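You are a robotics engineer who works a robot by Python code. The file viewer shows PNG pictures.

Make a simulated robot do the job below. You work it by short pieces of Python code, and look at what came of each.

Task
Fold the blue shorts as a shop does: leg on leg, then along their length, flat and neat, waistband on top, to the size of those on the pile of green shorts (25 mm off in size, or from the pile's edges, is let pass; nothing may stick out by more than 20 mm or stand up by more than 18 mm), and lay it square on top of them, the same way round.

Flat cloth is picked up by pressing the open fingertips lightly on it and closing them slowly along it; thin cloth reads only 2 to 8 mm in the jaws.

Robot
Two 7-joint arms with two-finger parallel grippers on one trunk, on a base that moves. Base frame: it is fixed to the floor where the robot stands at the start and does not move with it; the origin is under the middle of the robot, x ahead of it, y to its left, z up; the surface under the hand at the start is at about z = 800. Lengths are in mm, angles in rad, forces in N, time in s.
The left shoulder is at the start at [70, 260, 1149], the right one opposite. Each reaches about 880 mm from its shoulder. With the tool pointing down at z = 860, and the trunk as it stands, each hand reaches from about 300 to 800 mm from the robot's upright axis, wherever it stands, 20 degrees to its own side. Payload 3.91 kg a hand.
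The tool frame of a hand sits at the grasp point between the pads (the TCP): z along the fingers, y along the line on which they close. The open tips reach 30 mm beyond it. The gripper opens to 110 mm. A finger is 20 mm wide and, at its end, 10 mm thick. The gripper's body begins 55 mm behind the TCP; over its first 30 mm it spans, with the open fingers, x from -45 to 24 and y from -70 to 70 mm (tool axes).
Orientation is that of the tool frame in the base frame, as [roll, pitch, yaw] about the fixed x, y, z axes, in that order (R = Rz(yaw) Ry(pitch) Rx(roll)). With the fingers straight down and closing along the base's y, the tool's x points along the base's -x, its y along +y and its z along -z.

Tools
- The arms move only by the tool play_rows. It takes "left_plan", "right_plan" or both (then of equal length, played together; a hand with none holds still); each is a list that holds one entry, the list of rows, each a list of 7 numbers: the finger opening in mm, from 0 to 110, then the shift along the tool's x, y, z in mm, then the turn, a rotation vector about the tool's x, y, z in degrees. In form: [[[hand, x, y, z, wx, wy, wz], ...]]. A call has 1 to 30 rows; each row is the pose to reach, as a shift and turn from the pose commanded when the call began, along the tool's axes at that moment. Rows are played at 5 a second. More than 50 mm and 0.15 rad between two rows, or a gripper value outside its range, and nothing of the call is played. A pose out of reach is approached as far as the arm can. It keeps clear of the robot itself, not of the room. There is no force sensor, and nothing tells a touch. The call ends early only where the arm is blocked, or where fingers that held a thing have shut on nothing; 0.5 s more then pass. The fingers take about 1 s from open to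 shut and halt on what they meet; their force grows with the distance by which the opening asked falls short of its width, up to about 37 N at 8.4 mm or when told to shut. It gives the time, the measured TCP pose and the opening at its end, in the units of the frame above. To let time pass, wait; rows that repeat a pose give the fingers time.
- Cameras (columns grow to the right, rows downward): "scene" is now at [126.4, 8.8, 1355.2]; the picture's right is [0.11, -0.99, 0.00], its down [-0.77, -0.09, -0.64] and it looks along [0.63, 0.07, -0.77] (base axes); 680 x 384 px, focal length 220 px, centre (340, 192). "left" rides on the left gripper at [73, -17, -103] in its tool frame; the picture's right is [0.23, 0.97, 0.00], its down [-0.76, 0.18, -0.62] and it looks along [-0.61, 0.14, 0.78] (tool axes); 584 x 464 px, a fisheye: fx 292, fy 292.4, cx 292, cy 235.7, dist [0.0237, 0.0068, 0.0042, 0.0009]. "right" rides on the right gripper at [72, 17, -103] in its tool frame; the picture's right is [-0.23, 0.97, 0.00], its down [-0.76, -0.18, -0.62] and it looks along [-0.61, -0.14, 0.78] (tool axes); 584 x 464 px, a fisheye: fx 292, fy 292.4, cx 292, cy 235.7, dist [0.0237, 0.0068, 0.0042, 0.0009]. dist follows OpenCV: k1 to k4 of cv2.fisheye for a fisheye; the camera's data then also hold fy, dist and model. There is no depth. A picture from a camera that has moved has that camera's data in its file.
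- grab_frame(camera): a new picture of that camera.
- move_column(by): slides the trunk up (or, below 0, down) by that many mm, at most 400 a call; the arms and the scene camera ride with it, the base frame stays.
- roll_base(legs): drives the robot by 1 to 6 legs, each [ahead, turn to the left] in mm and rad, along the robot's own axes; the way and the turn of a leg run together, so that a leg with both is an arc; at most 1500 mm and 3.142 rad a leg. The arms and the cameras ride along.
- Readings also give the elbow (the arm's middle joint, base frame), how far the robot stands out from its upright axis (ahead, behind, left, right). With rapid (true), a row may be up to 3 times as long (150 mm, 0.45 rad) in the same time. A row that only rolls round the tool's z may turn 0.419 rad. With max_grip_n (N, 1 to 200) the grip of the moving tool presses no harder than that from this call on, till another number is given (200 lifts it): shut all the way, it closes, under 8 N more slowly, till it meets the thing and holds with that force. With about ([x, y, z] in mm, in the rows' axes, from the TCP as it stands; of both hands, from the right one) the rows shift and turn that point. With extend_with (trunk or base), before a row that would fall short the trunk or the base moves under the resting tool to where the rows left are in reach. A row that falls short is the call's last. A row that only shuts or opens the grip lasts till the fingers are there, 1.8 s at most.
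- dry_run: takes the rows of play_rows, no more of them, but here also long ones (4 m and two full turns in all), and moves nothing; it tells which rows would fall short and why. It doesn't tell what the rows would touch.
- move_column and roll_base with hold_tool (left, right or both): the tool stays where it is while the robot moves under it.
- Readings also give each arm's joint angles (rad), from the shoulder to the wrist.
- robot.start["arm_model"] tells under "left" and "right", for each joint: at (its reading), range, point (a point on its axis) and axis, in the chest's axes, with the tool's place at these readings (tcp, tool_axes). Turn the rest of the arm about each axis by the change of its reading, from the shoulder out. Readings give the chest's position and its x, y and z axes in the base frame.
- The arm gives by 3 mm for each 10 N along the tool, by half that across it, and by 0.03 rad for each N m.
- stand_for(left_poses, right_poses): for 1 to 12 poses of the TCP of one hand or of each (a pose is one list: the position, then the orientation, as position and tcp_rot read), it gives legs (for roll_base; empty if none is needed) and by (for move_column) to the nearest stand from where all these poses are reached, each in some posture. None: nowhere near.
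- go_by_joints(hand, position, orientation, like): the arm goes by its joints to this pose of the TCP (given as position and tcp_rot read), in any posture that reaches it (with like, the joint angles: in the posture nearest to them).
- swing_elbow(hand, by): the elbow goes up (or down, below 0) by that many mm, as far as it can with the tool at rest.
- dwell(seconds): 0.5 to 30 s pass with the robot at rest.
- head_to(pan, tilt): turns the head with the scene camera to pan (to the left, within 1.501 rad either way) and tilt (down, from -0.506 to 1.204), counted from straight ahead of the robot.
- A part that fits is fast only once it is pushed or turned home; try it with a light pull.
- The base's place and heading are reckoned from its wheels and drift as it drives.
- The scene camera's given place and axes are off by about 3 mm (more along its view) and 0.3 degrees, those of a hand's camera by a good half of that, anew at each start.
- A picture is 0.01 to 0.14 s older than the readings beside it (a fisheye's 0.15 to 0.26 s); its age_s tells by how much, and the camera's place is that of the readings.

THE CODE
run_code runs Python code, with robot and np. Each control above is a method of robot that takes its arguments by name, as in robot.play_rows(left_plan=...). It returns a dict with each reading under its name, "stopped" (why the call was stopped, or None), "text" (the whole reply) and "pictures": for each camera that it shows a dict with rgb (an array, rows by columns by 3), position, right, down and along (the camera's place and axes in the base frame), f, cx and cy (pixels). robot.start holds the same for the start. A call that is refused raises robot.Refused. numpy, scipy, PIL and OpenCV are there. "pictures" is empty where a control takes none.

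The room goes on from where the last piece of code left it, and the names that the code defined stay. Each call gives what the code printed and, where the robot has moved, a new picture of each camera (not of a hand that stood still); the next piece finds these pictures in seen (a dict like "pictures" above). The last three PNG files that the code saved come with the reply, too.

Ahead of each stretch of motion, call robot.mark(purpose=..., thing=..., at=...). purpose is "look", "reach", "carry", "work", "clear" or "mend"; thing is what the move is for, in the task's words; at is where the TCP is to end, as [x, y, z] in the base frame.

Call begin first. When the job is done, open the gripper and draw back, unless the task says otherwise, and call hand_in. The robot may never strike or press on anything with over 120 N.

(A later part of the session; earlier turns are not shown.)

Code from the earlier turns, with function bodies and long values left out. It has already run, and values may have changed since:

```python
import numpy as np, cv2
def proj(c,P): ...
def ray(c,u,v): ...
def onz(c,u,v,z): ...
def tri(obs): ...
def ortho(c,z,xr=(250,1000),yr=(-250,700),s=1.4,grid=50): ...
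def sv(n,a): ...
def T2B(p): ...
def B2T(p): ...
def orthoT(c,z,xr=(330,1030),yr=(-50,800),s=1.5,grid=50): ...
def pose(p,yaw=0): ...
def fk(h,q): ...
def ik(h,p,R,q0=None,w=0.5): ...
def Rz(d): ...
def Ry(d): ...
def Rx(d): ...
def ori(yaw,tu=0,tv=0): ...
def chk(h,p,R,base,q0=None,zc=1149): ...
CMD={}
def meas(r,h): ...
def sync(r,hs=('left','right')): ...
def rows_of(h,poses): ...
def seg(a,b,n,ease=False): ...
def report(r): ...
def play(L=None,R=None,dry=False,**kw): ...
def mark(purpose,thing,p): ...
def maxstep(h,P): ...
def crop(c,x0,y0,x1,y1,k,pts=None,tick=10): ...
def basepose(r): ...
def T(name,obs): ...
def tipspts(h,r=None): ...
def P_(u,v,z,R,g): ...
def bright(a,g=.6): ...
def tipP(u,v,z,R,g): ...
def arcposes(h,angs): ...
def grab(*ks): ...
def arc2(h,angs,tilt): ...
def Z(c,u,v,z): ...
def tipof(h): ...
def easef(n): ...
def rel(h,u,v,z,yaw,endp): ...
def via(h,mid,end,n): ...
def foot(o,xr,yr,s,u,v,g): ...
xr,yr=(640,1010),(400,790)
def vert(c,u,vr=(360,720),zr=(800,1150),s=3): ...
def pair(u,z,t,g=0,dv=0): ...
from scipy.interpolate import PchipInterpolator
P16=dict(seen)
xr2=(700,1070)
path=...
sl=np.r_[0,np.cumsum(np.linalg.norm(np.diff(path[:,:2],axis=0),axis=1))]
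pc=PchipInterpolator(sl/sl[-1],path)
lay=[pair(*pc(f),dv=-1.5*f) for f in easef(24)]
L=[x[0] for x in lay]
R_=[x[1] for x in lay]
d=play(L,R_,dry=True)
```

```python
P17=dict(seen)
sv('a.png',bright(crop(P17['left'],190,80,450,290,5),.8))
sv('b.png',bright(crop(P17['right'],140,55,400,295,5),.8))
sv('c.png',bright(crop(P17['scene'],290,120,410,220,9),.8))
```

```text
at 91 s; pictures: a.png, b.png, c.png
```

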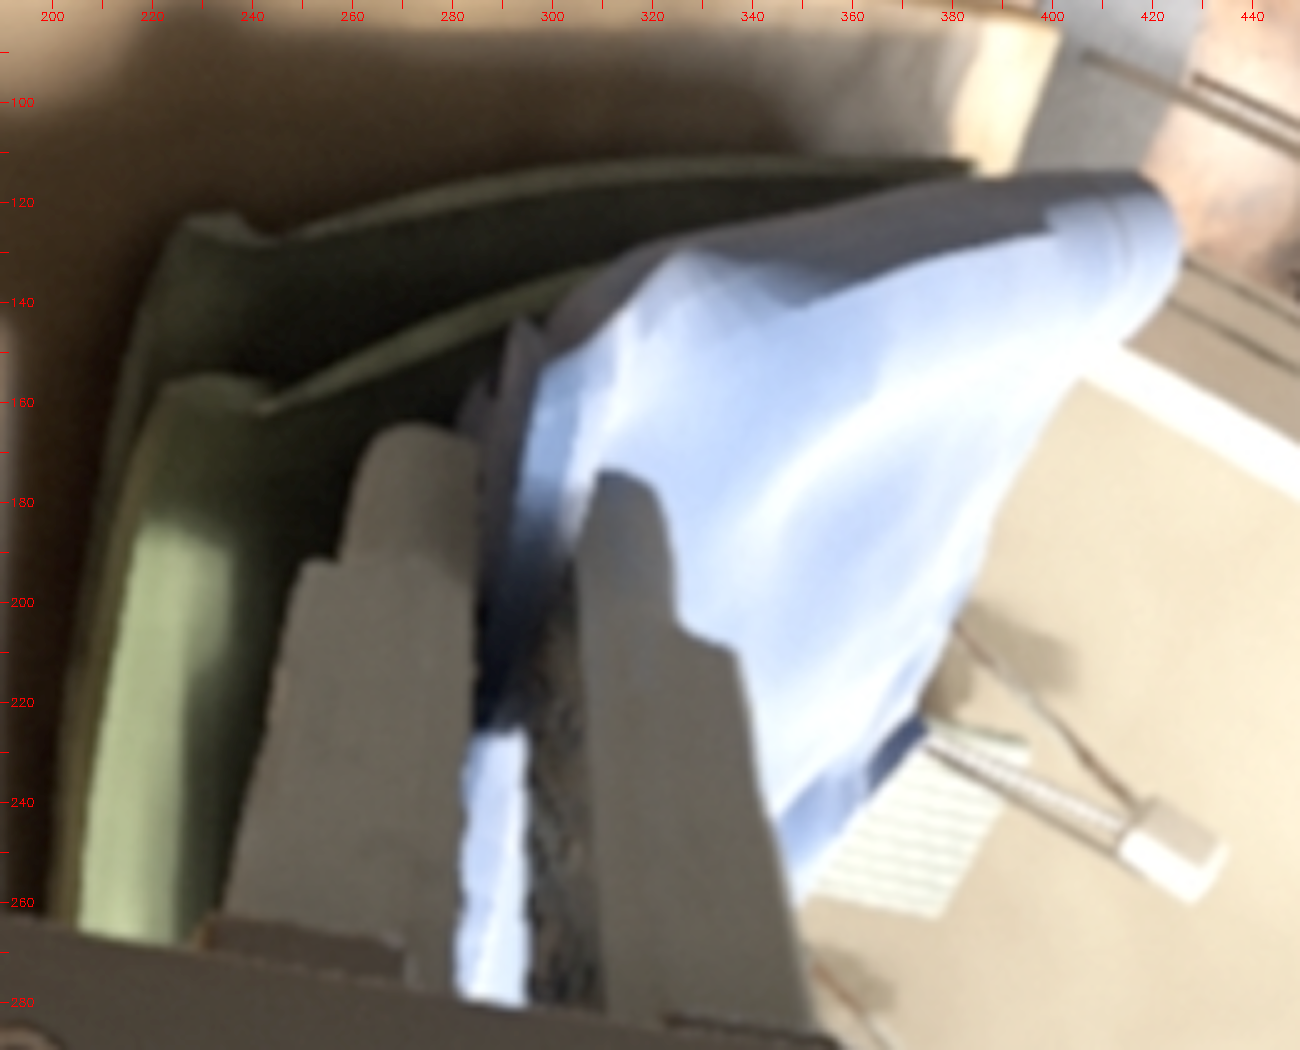

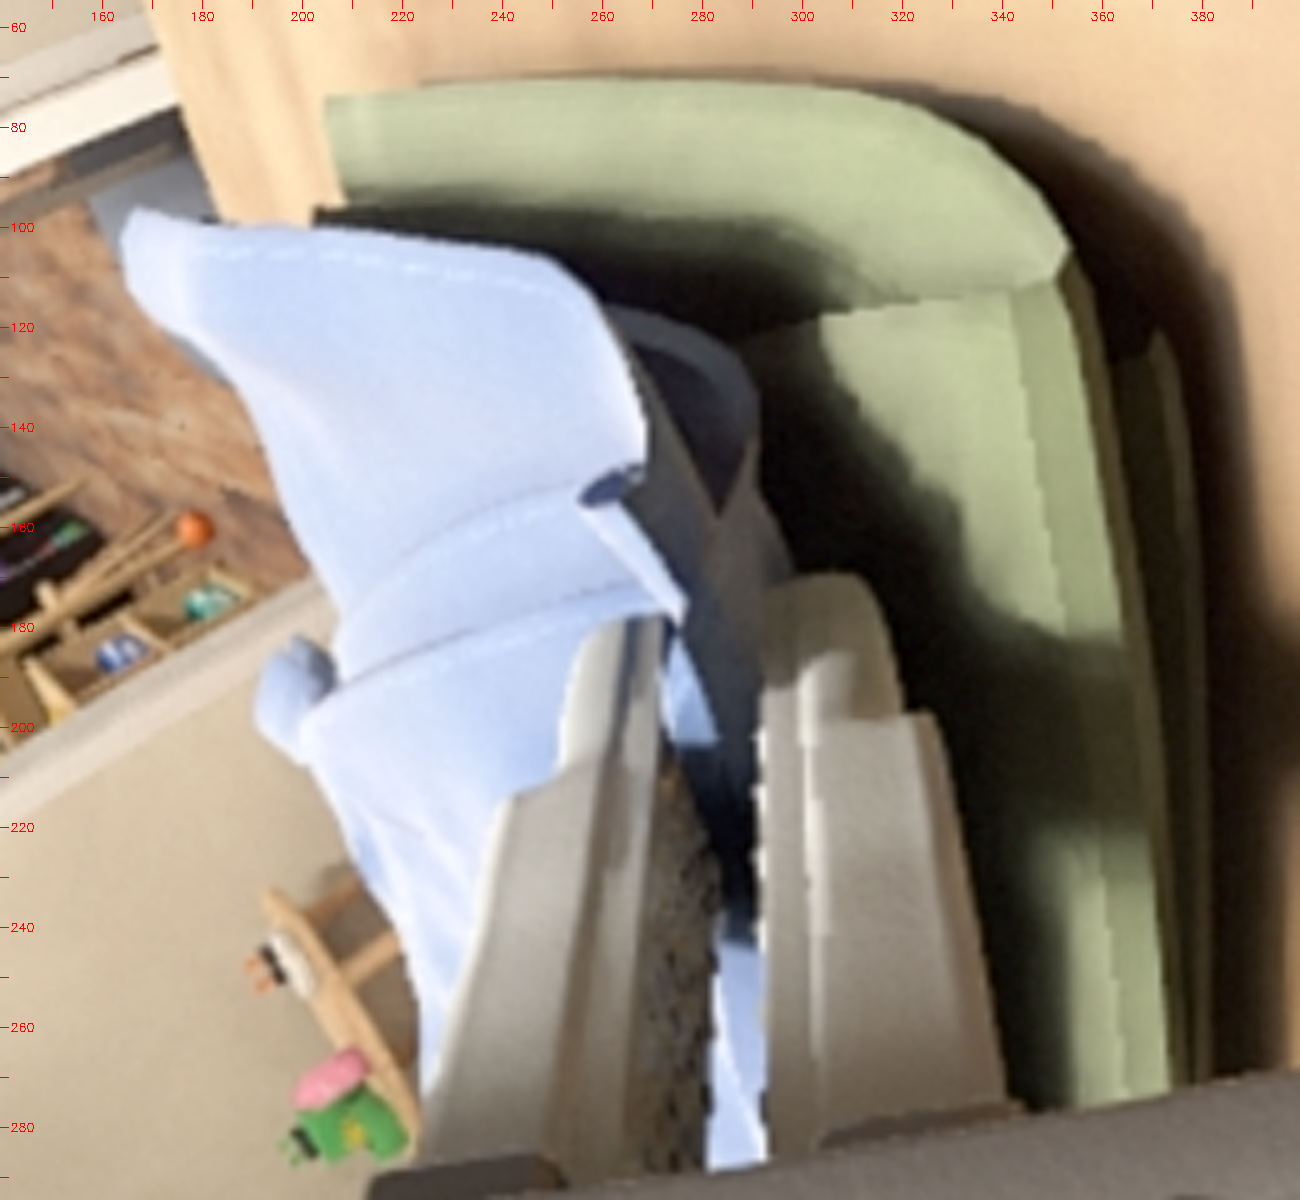

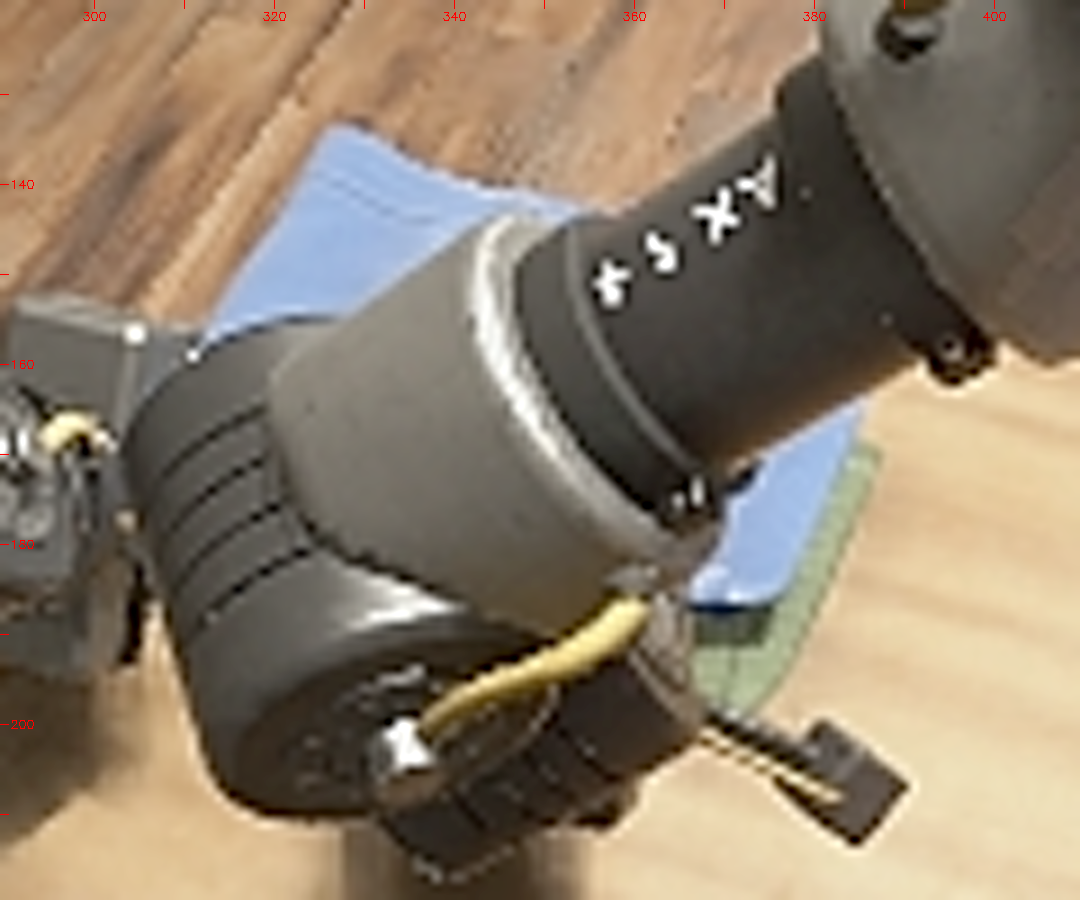

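```python
T('waist left top',[(P17['scene'],328,133.5),(P17['left'],426,128)])
T('waist left top b',[(P17['scene'],326,133.5),(P17['left'],421,116)])
T('waist right',[(P17['left'],375,223),(P17['right'],196,185)])
T('hem corner',[(P17['scene'],386.5,163.5),(P17['right'],166,96)])
T('pile hem corner',[(P17['scene'],387,170),(P17['right'],205,74),(P16['right'],503,28)])
T('pile near right',[(P17['scene'],373,199),(P17['right'],353,104)])
T('leg shoulder',[(P17['scene'],376,186),(P17['right'],250,106)])
```

```text
waist left top [931.25 723.62 856.85] [array([0.1, 0.2]), array([ 0.7, -0.2])]
waist left top b [937.93 733.5  847.48] [array([0.5, 0.7]), array([ 2.9, -0.9])]
waist right [945.21 586.33 842.17] [array([-2.2, -1.1]), array([-2.4,  1.2])]
hem corner [841.81 476.08 859.63] [array([1.6, 0.3]), array([2.7, 6.5])]
pile hem corner [859.69 470.16 816.56] [array([ 1.8, -0. ]), array([2.4, 2.7]), array([0.7, 3. ])]
pile near right [710.64 489.71 822.52] [array([-0.2,  0.4]), array([-3.4, -0.3])]
leg shoulder [745.74 487.29 848.96] [array([ 1.4, -0.2]), array([5.2, 7.1])]
at 91 s; pictures: none, as the robot has not moved
```

```python
seq=[(733,845,50,0),(733,846,50,17),(728,846,49,17),(720,846,47,17),(710,846,45,20),(699,847,43,20),(688,851,40,24),(680,866,34,30)]
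L=[pair(u,z,t,g,dv=-1.5)[0] for u,z,t,g in seq];R_=[pair(u,z,t,g,dv=-1.5)[1] for u,z,t,g in seq]
L+=seg(L[-1],P_(735,790,990,ori(-90,10),40),8);R_+=seg(R_[-1],P_(740,410,990,ori(90,10),40),8)
print(maxstep('left',L),maxstep('right',R_))
d=play(L,R_,dry=True)
if 'every row' in d['text']:
    mark('clear','blue shorts',L[-1][0]);r=play(L,R_)
```

```text
(np.float64(19.2), 0.105) (np.float64(21.6), 0.105)
every row is in reach
t 99.7 stopped None base [277.5, 345.7, -0.059] chest [277.8, 342.0, 1149.6]
left [736.1 789.5 989.6] cmd [735. 790. 990.] angerr 0.2 gap 40.5 [2.032, 0.41, -2.142, 1.419, -1.122, 0.353, 0.784] elbow [ 467.  875. 1294.]
right [741.1 409.8 989. ] cmd [740. 410. 990.] angerr 0.2 gap 40.5 [2.073, 0.234, -2.037, 1.726, -1.182, 0.257, 1.688] elbow [ 636.  187. 1318.]
at 100 s; pictures: scene, right, left
```

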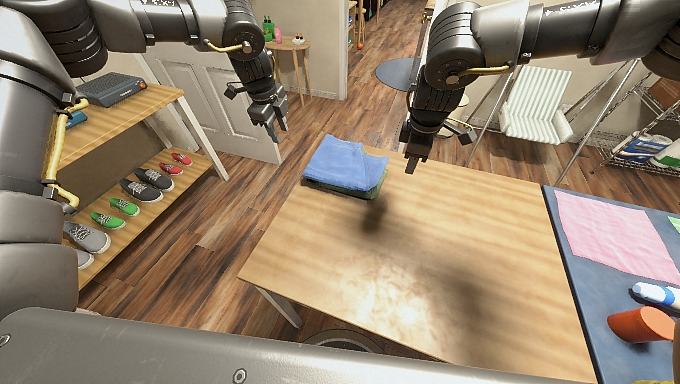

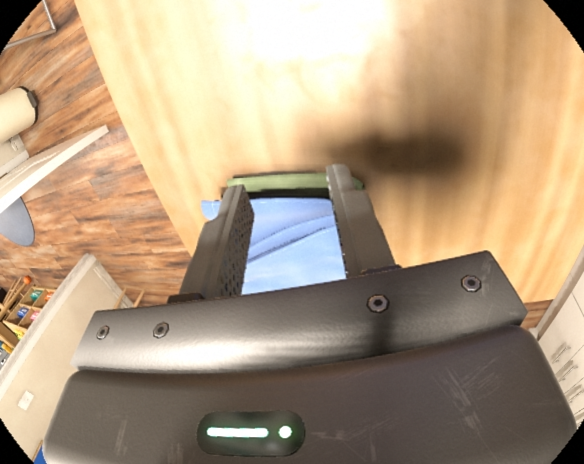

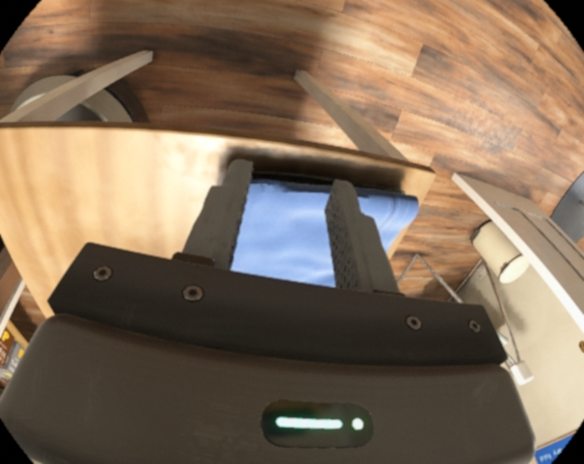

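```python
P18=dict(seen)
sv('a.png',crop(P18['scene'],290,125,400,210,12))
sv('b.png',crop(P18['left'],220,140,430,300,6))
sv('c.png',crop(P18['right'],190,150,380,310,6))
```

```text
at 100 s; pictures: a.png, b.png, c.png
```

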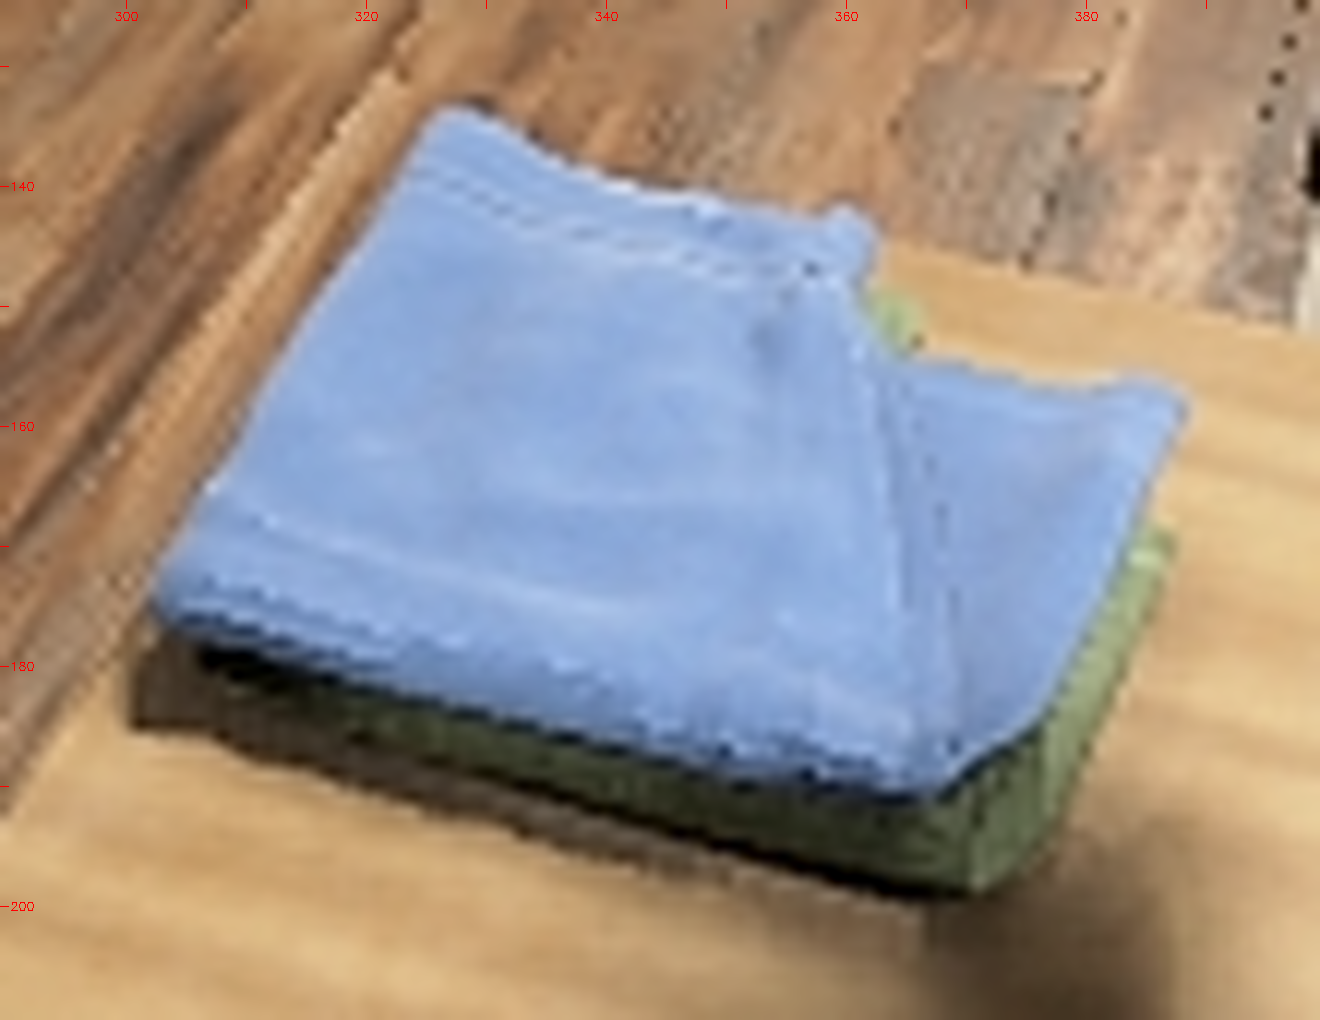

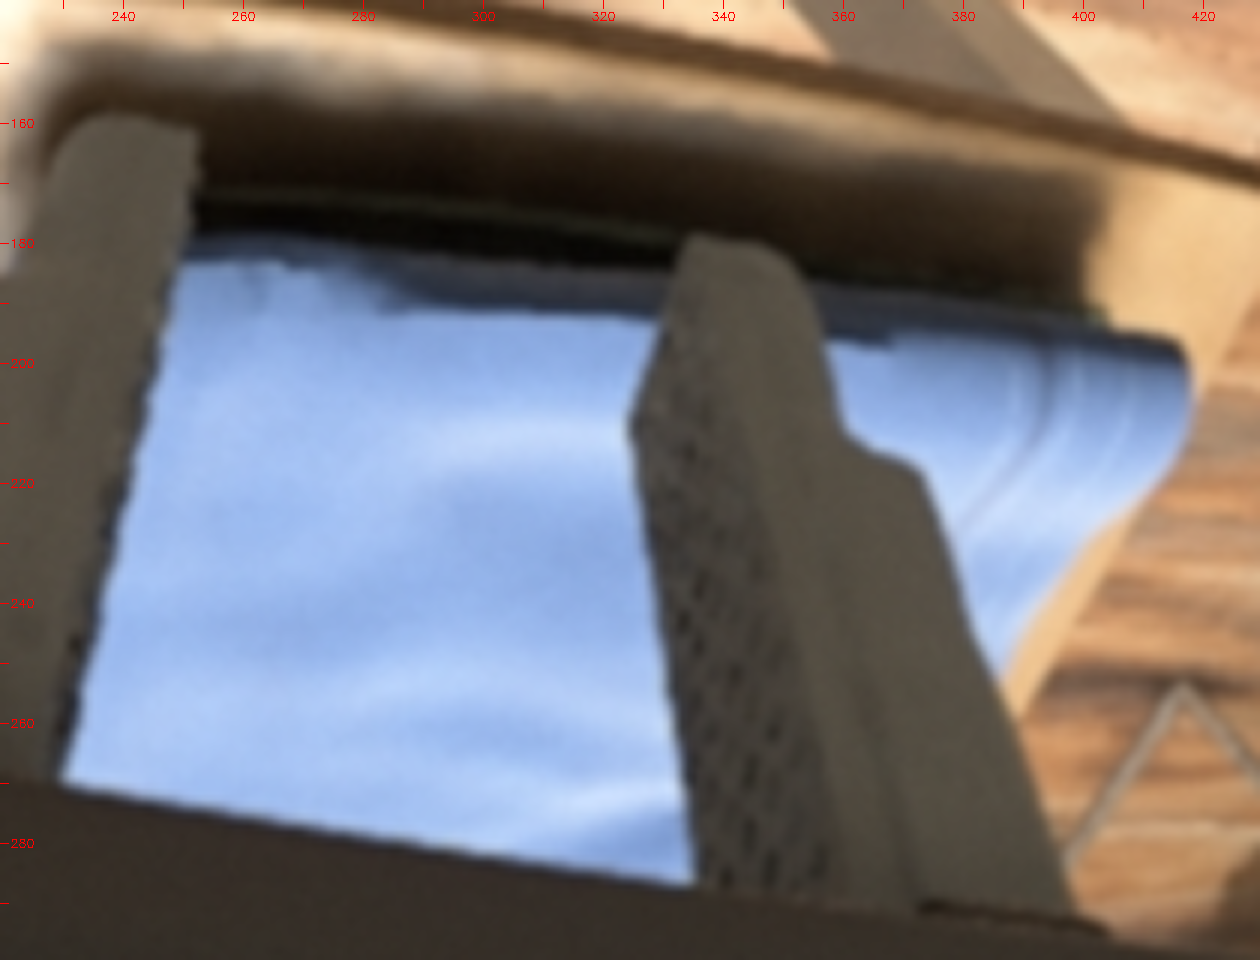

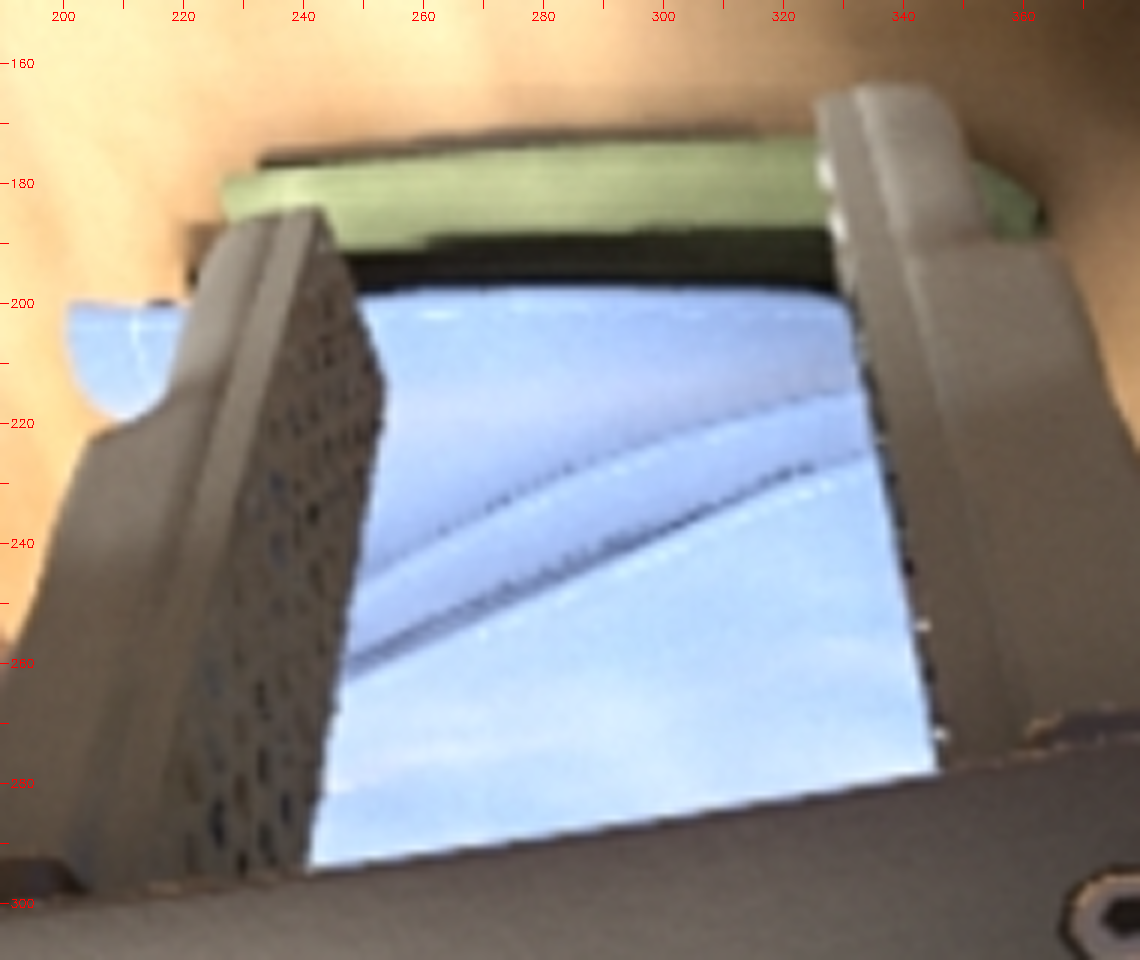

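```python
S,Lc,Rc=P18['scene'],P18['left'],P18['right']
T('waist left top',[(S,328,133.3),(Lc,417,212)])
T('hem corner',[(S,388.3,158),(Rc,200.5,200)])
T('hem corner (17)',[(P17['right'],166,96),(Rc,200.5,200)])
T('pile hem corner',[(S,387,169.5),(Rc,226,180)])
T('leg shoulder',[(S,376,185),(Rc,329,200)])
T('leg shoulder 17',[(P17['right'],250,106),(Rc,329,200)])
sv('a.png',orthoT(S,845,xr,yr,2.8))
sv('b.png',orthoT(Lc,845,xr,yr,2.8))
sv('c.png',orthoT(Rc,845,xr,yr,2.8))
```

```text
waist left top [926.16 722.26 859.85] [array([-0.1,  0.3]), array([0.8, 0.7])]
hem corner [896.29 482.31 834.52] [array([0.1, 0.3]), array([-0.6,  0.9])]
hem corner (17) [884.98 473.66 847.93] [array([ 0. , -0.1]), array([0. , 0.1])]
pile hem corner [871.27 476.56 803.96] [array([0.1, 0.2]), array([-0.2,  0.5])]
leg shoulder [746.62 491.45 848.11] [array([0.1, 0.2]), array([-0.3,  0.7])]
leg shoulder 17 [744.89 484.89 852.61] [array([-1.5,  5.1]), array([ 0.1, -2.6])]
at 100 s; pictures: a.png, b.png, c.png
```

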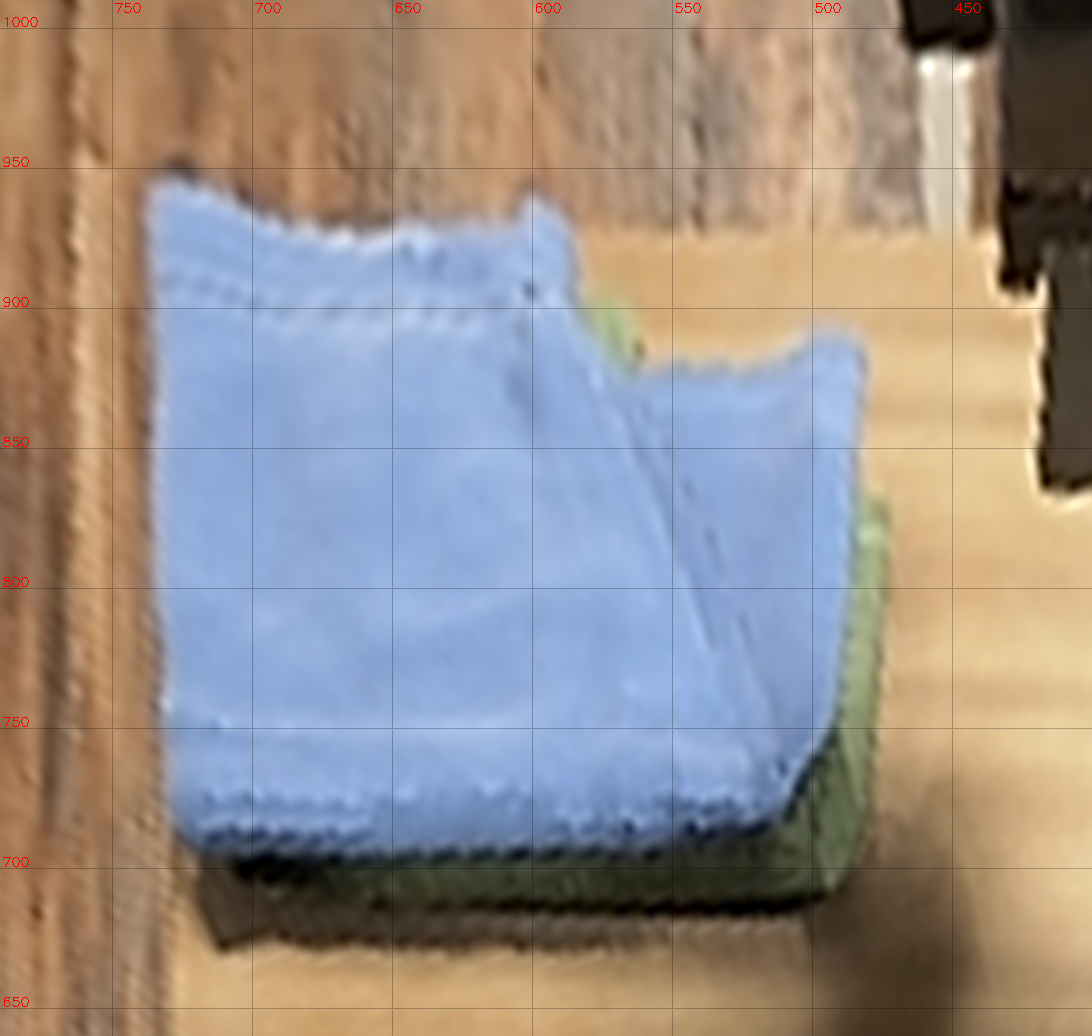

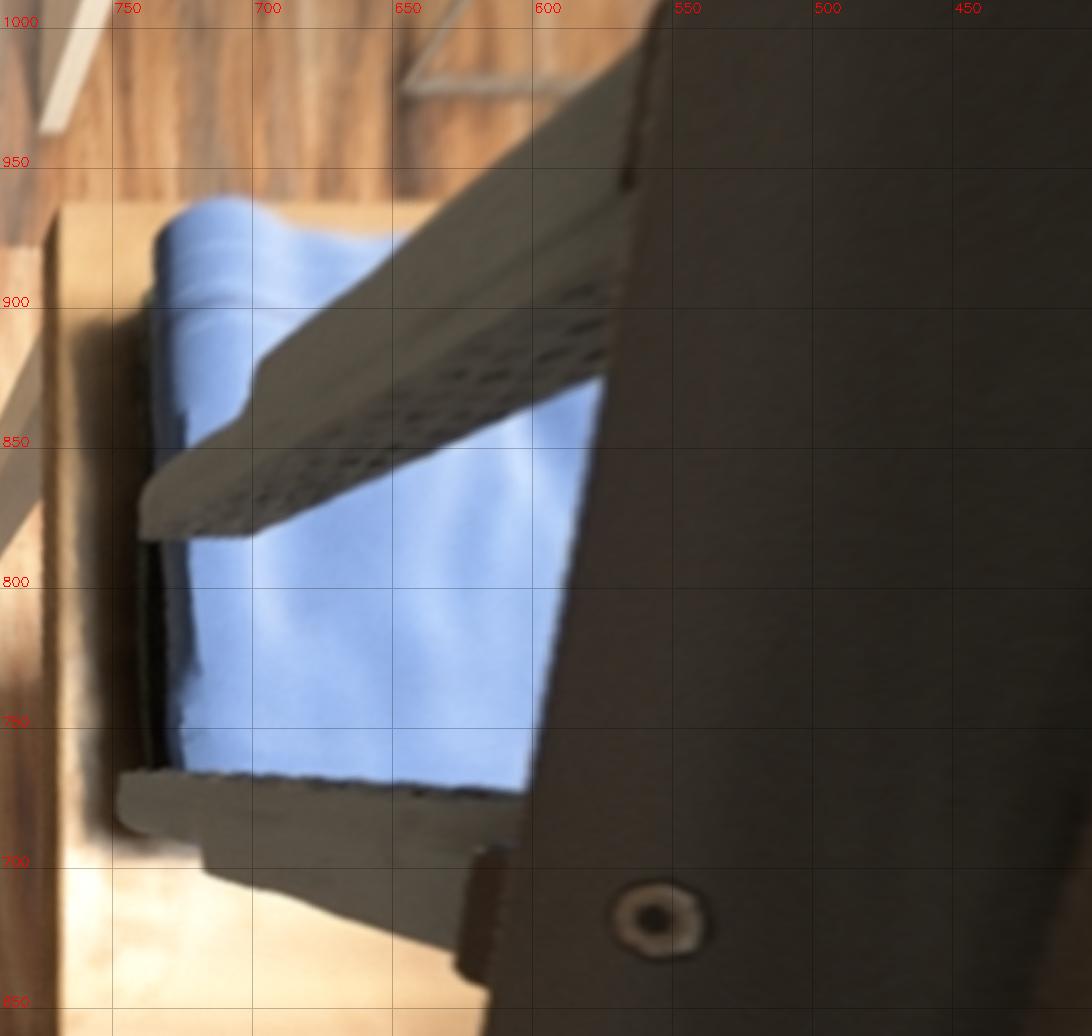

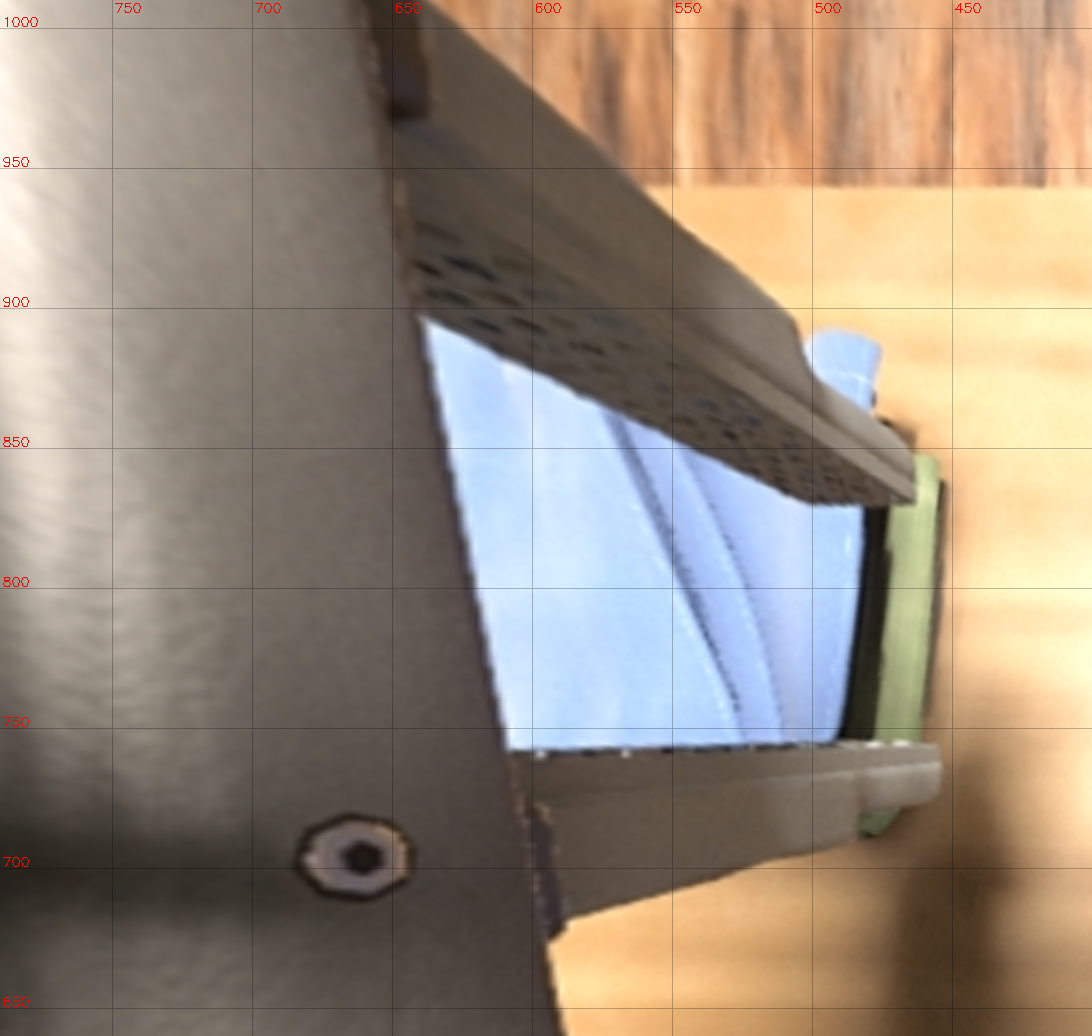

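```python
mark('clear','blue shorts',CMD['left'][0])
r=play([(CMD['left'][0],CMD['left'][1],110.)],[(CMD['right'][0],CMD['right'][1],110.)])
P19=grab()
S,Lc,Rc=P19['scene'],P19['left'],P19['right']
sv('a.png',bright(crop(Lc,190,140,440,310,5),.8))
sv('b.png',crop(Rc,170,150,400,310,6))
o1=orthoT(Lc,845,xr,yr,1.9);o2=orthoT(Rc,845,xr,yr,1.9)
sv('c.png',np.hstack([o1,o2]))
```

```text
t 100.9 stopped None base [277.5, 345.7, -0.059] chest [277.8, 342.4, 1149.6]
left [735.7 790.  989.7] cmd [735. 790. 990.] angerr 0.3 gap 110.1 [2.032, 0.41, -2.14, 1.421, -1.122, 0.353, 0.785] elbow [ 466.  876. 1294.]
right [740.7 410.  989.2] cmd [740. 410. 990.] angerr 0.2 gap 110.1 [2.073, 0.234, -2.035, 1.726, -1.183, 0.257, 1.686] elbow [ 636.  187. 1318.]
at 101 s; pictures: scene, right, left, a.png, b.png, c.png
```

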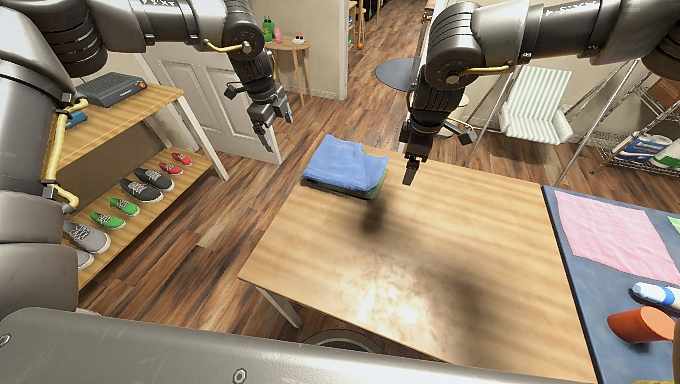

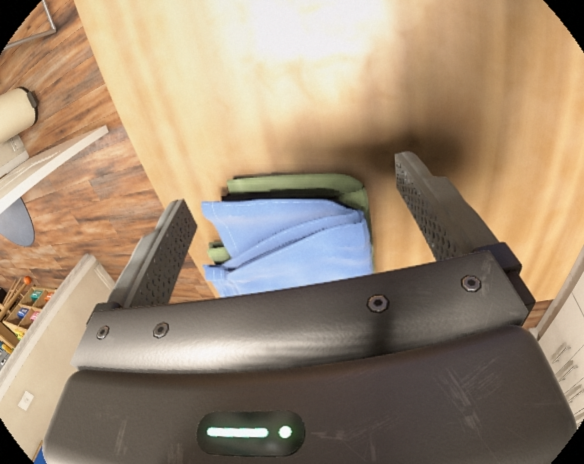

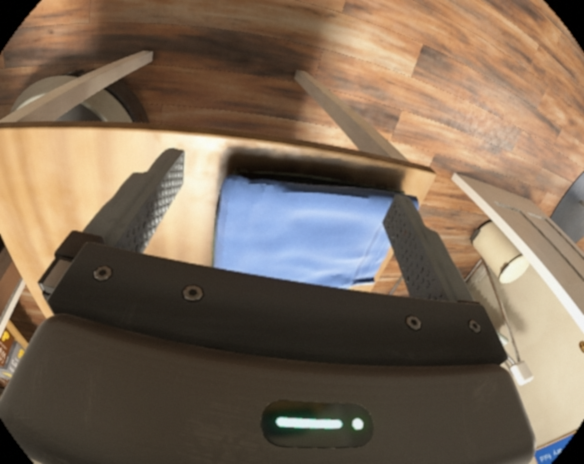

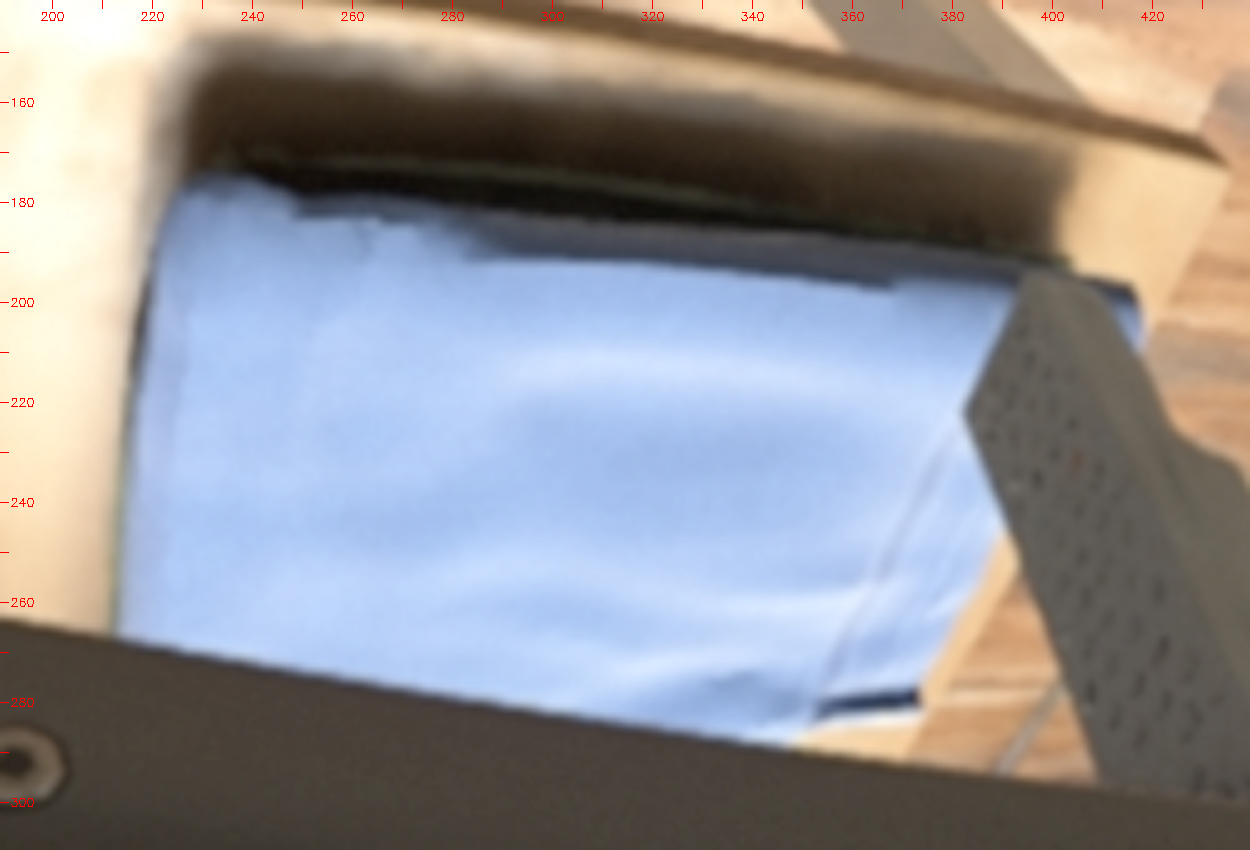

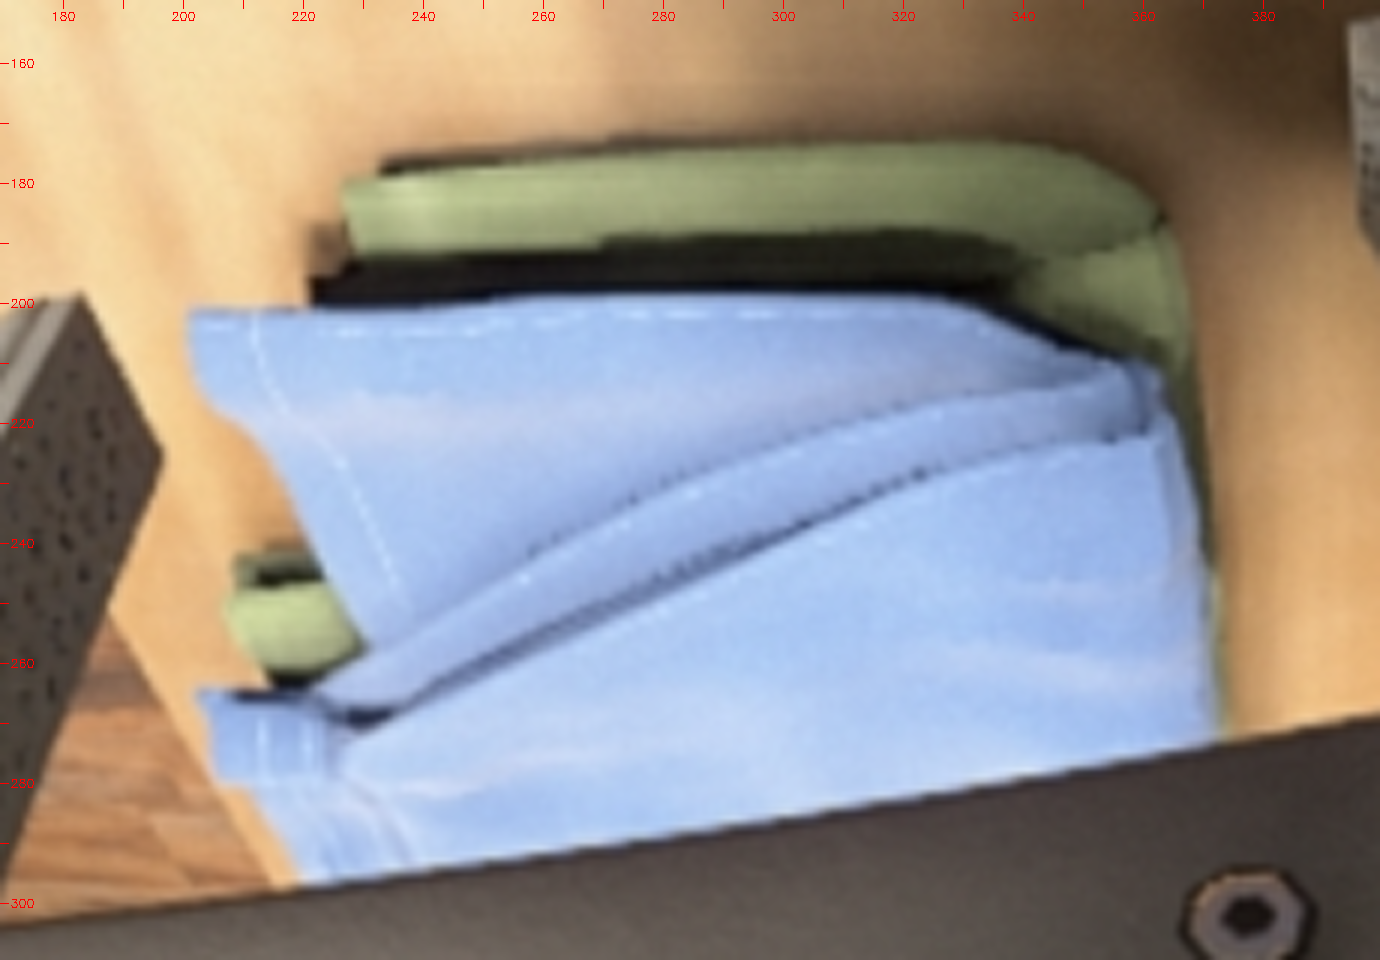

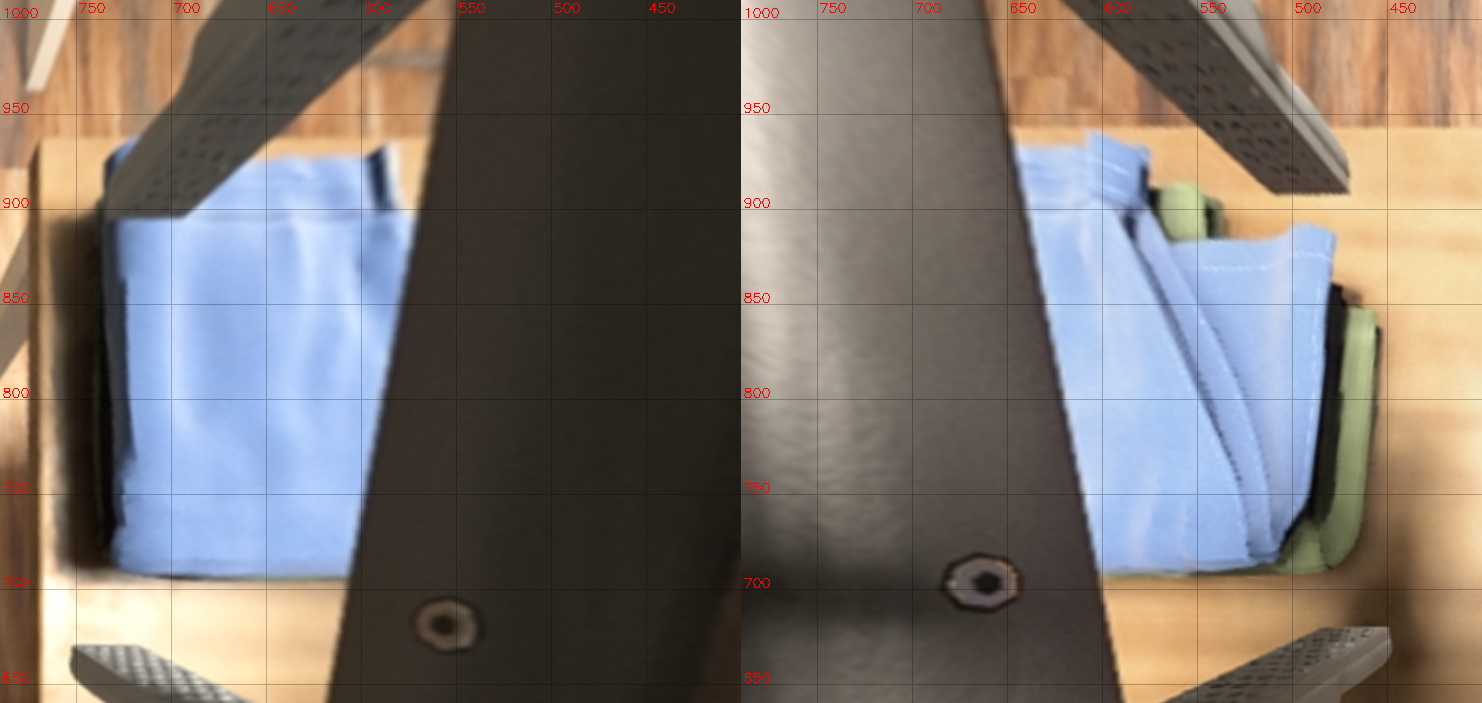

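```python
def vplane(c,axis,val,hr,zr=(795,885),s=4,g=10):
    hs=np.arange(hr[1],hr[0],-1/s);zs=np.arange(zr[1],zr[0],-1/s)
    Zz,H=np.meshgrid(zs,hs,indexing='ij');K=np.full_like(H,val)
    uv=proj(c,T2B(np.stack([K,H,Zz] if axis=='u' else [H,K,Zz],-1))).astype(np.float32)
    o=bright(cv2.remap(np.ascontiguousarray(c['rgb']),uv[...,0],uv[...,1],cv2.INTER_CUBIC),.8);q=o.copy()
    for z in range(800,zr[1],g):
        r=int((zr[1]-z)*s);cv2.line(q,(0,r),(o.shape[1],r),(0,0,0),1)
        for a in (o,q):cv2.putText(a,str(z),(2,r-2),0,.45,(255,0,0),1)
    for v in range(hr[0]//50*50+50,hr[1],50):
        r=int((hr[1]-v)*s);cv2.line(q,(r,0),(r,o.shape[0]),(0,0,0),1)
        for a in (o,q):cv2.putText(a,str(v),(r+2,12),0,.45,(255,0,0),1)
    return cv2.addWeighted(o,.75,q,.25,0)
for k in ('left','right'):print(B2T(P17[k]['position']),B2T(P19[k]['position']))
hr=(450,770)
sv('a.png',np.vstack([vplane(P17['left'],'u',936,hr),vplane(P18['left'],'u',932,hr),vplane(P19['scene'],'u',932,hr)]))
sv('b.png',np.vstack([vplane(P17['right'],'u',936,hr),vplane(P19['right'],'u',932,hr),vplane(P17['right'],'u',888,hr)]))
T('flap top',[(P19['left'],373.5,280),(P19['right'],205.5,279)])
```

```text
[625.16 769.37 917.8 ] [ 701.22  863.21 1087.9 ]
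[625.28 456.36 918.7 ] [ 705.85  337.31 1087.8 ]
flap top [929.93 595.5  851.43] [array([2. , 1.2]), array([ 2. , -1.2])]
at 101 s; pictures: a.png, b.png
```

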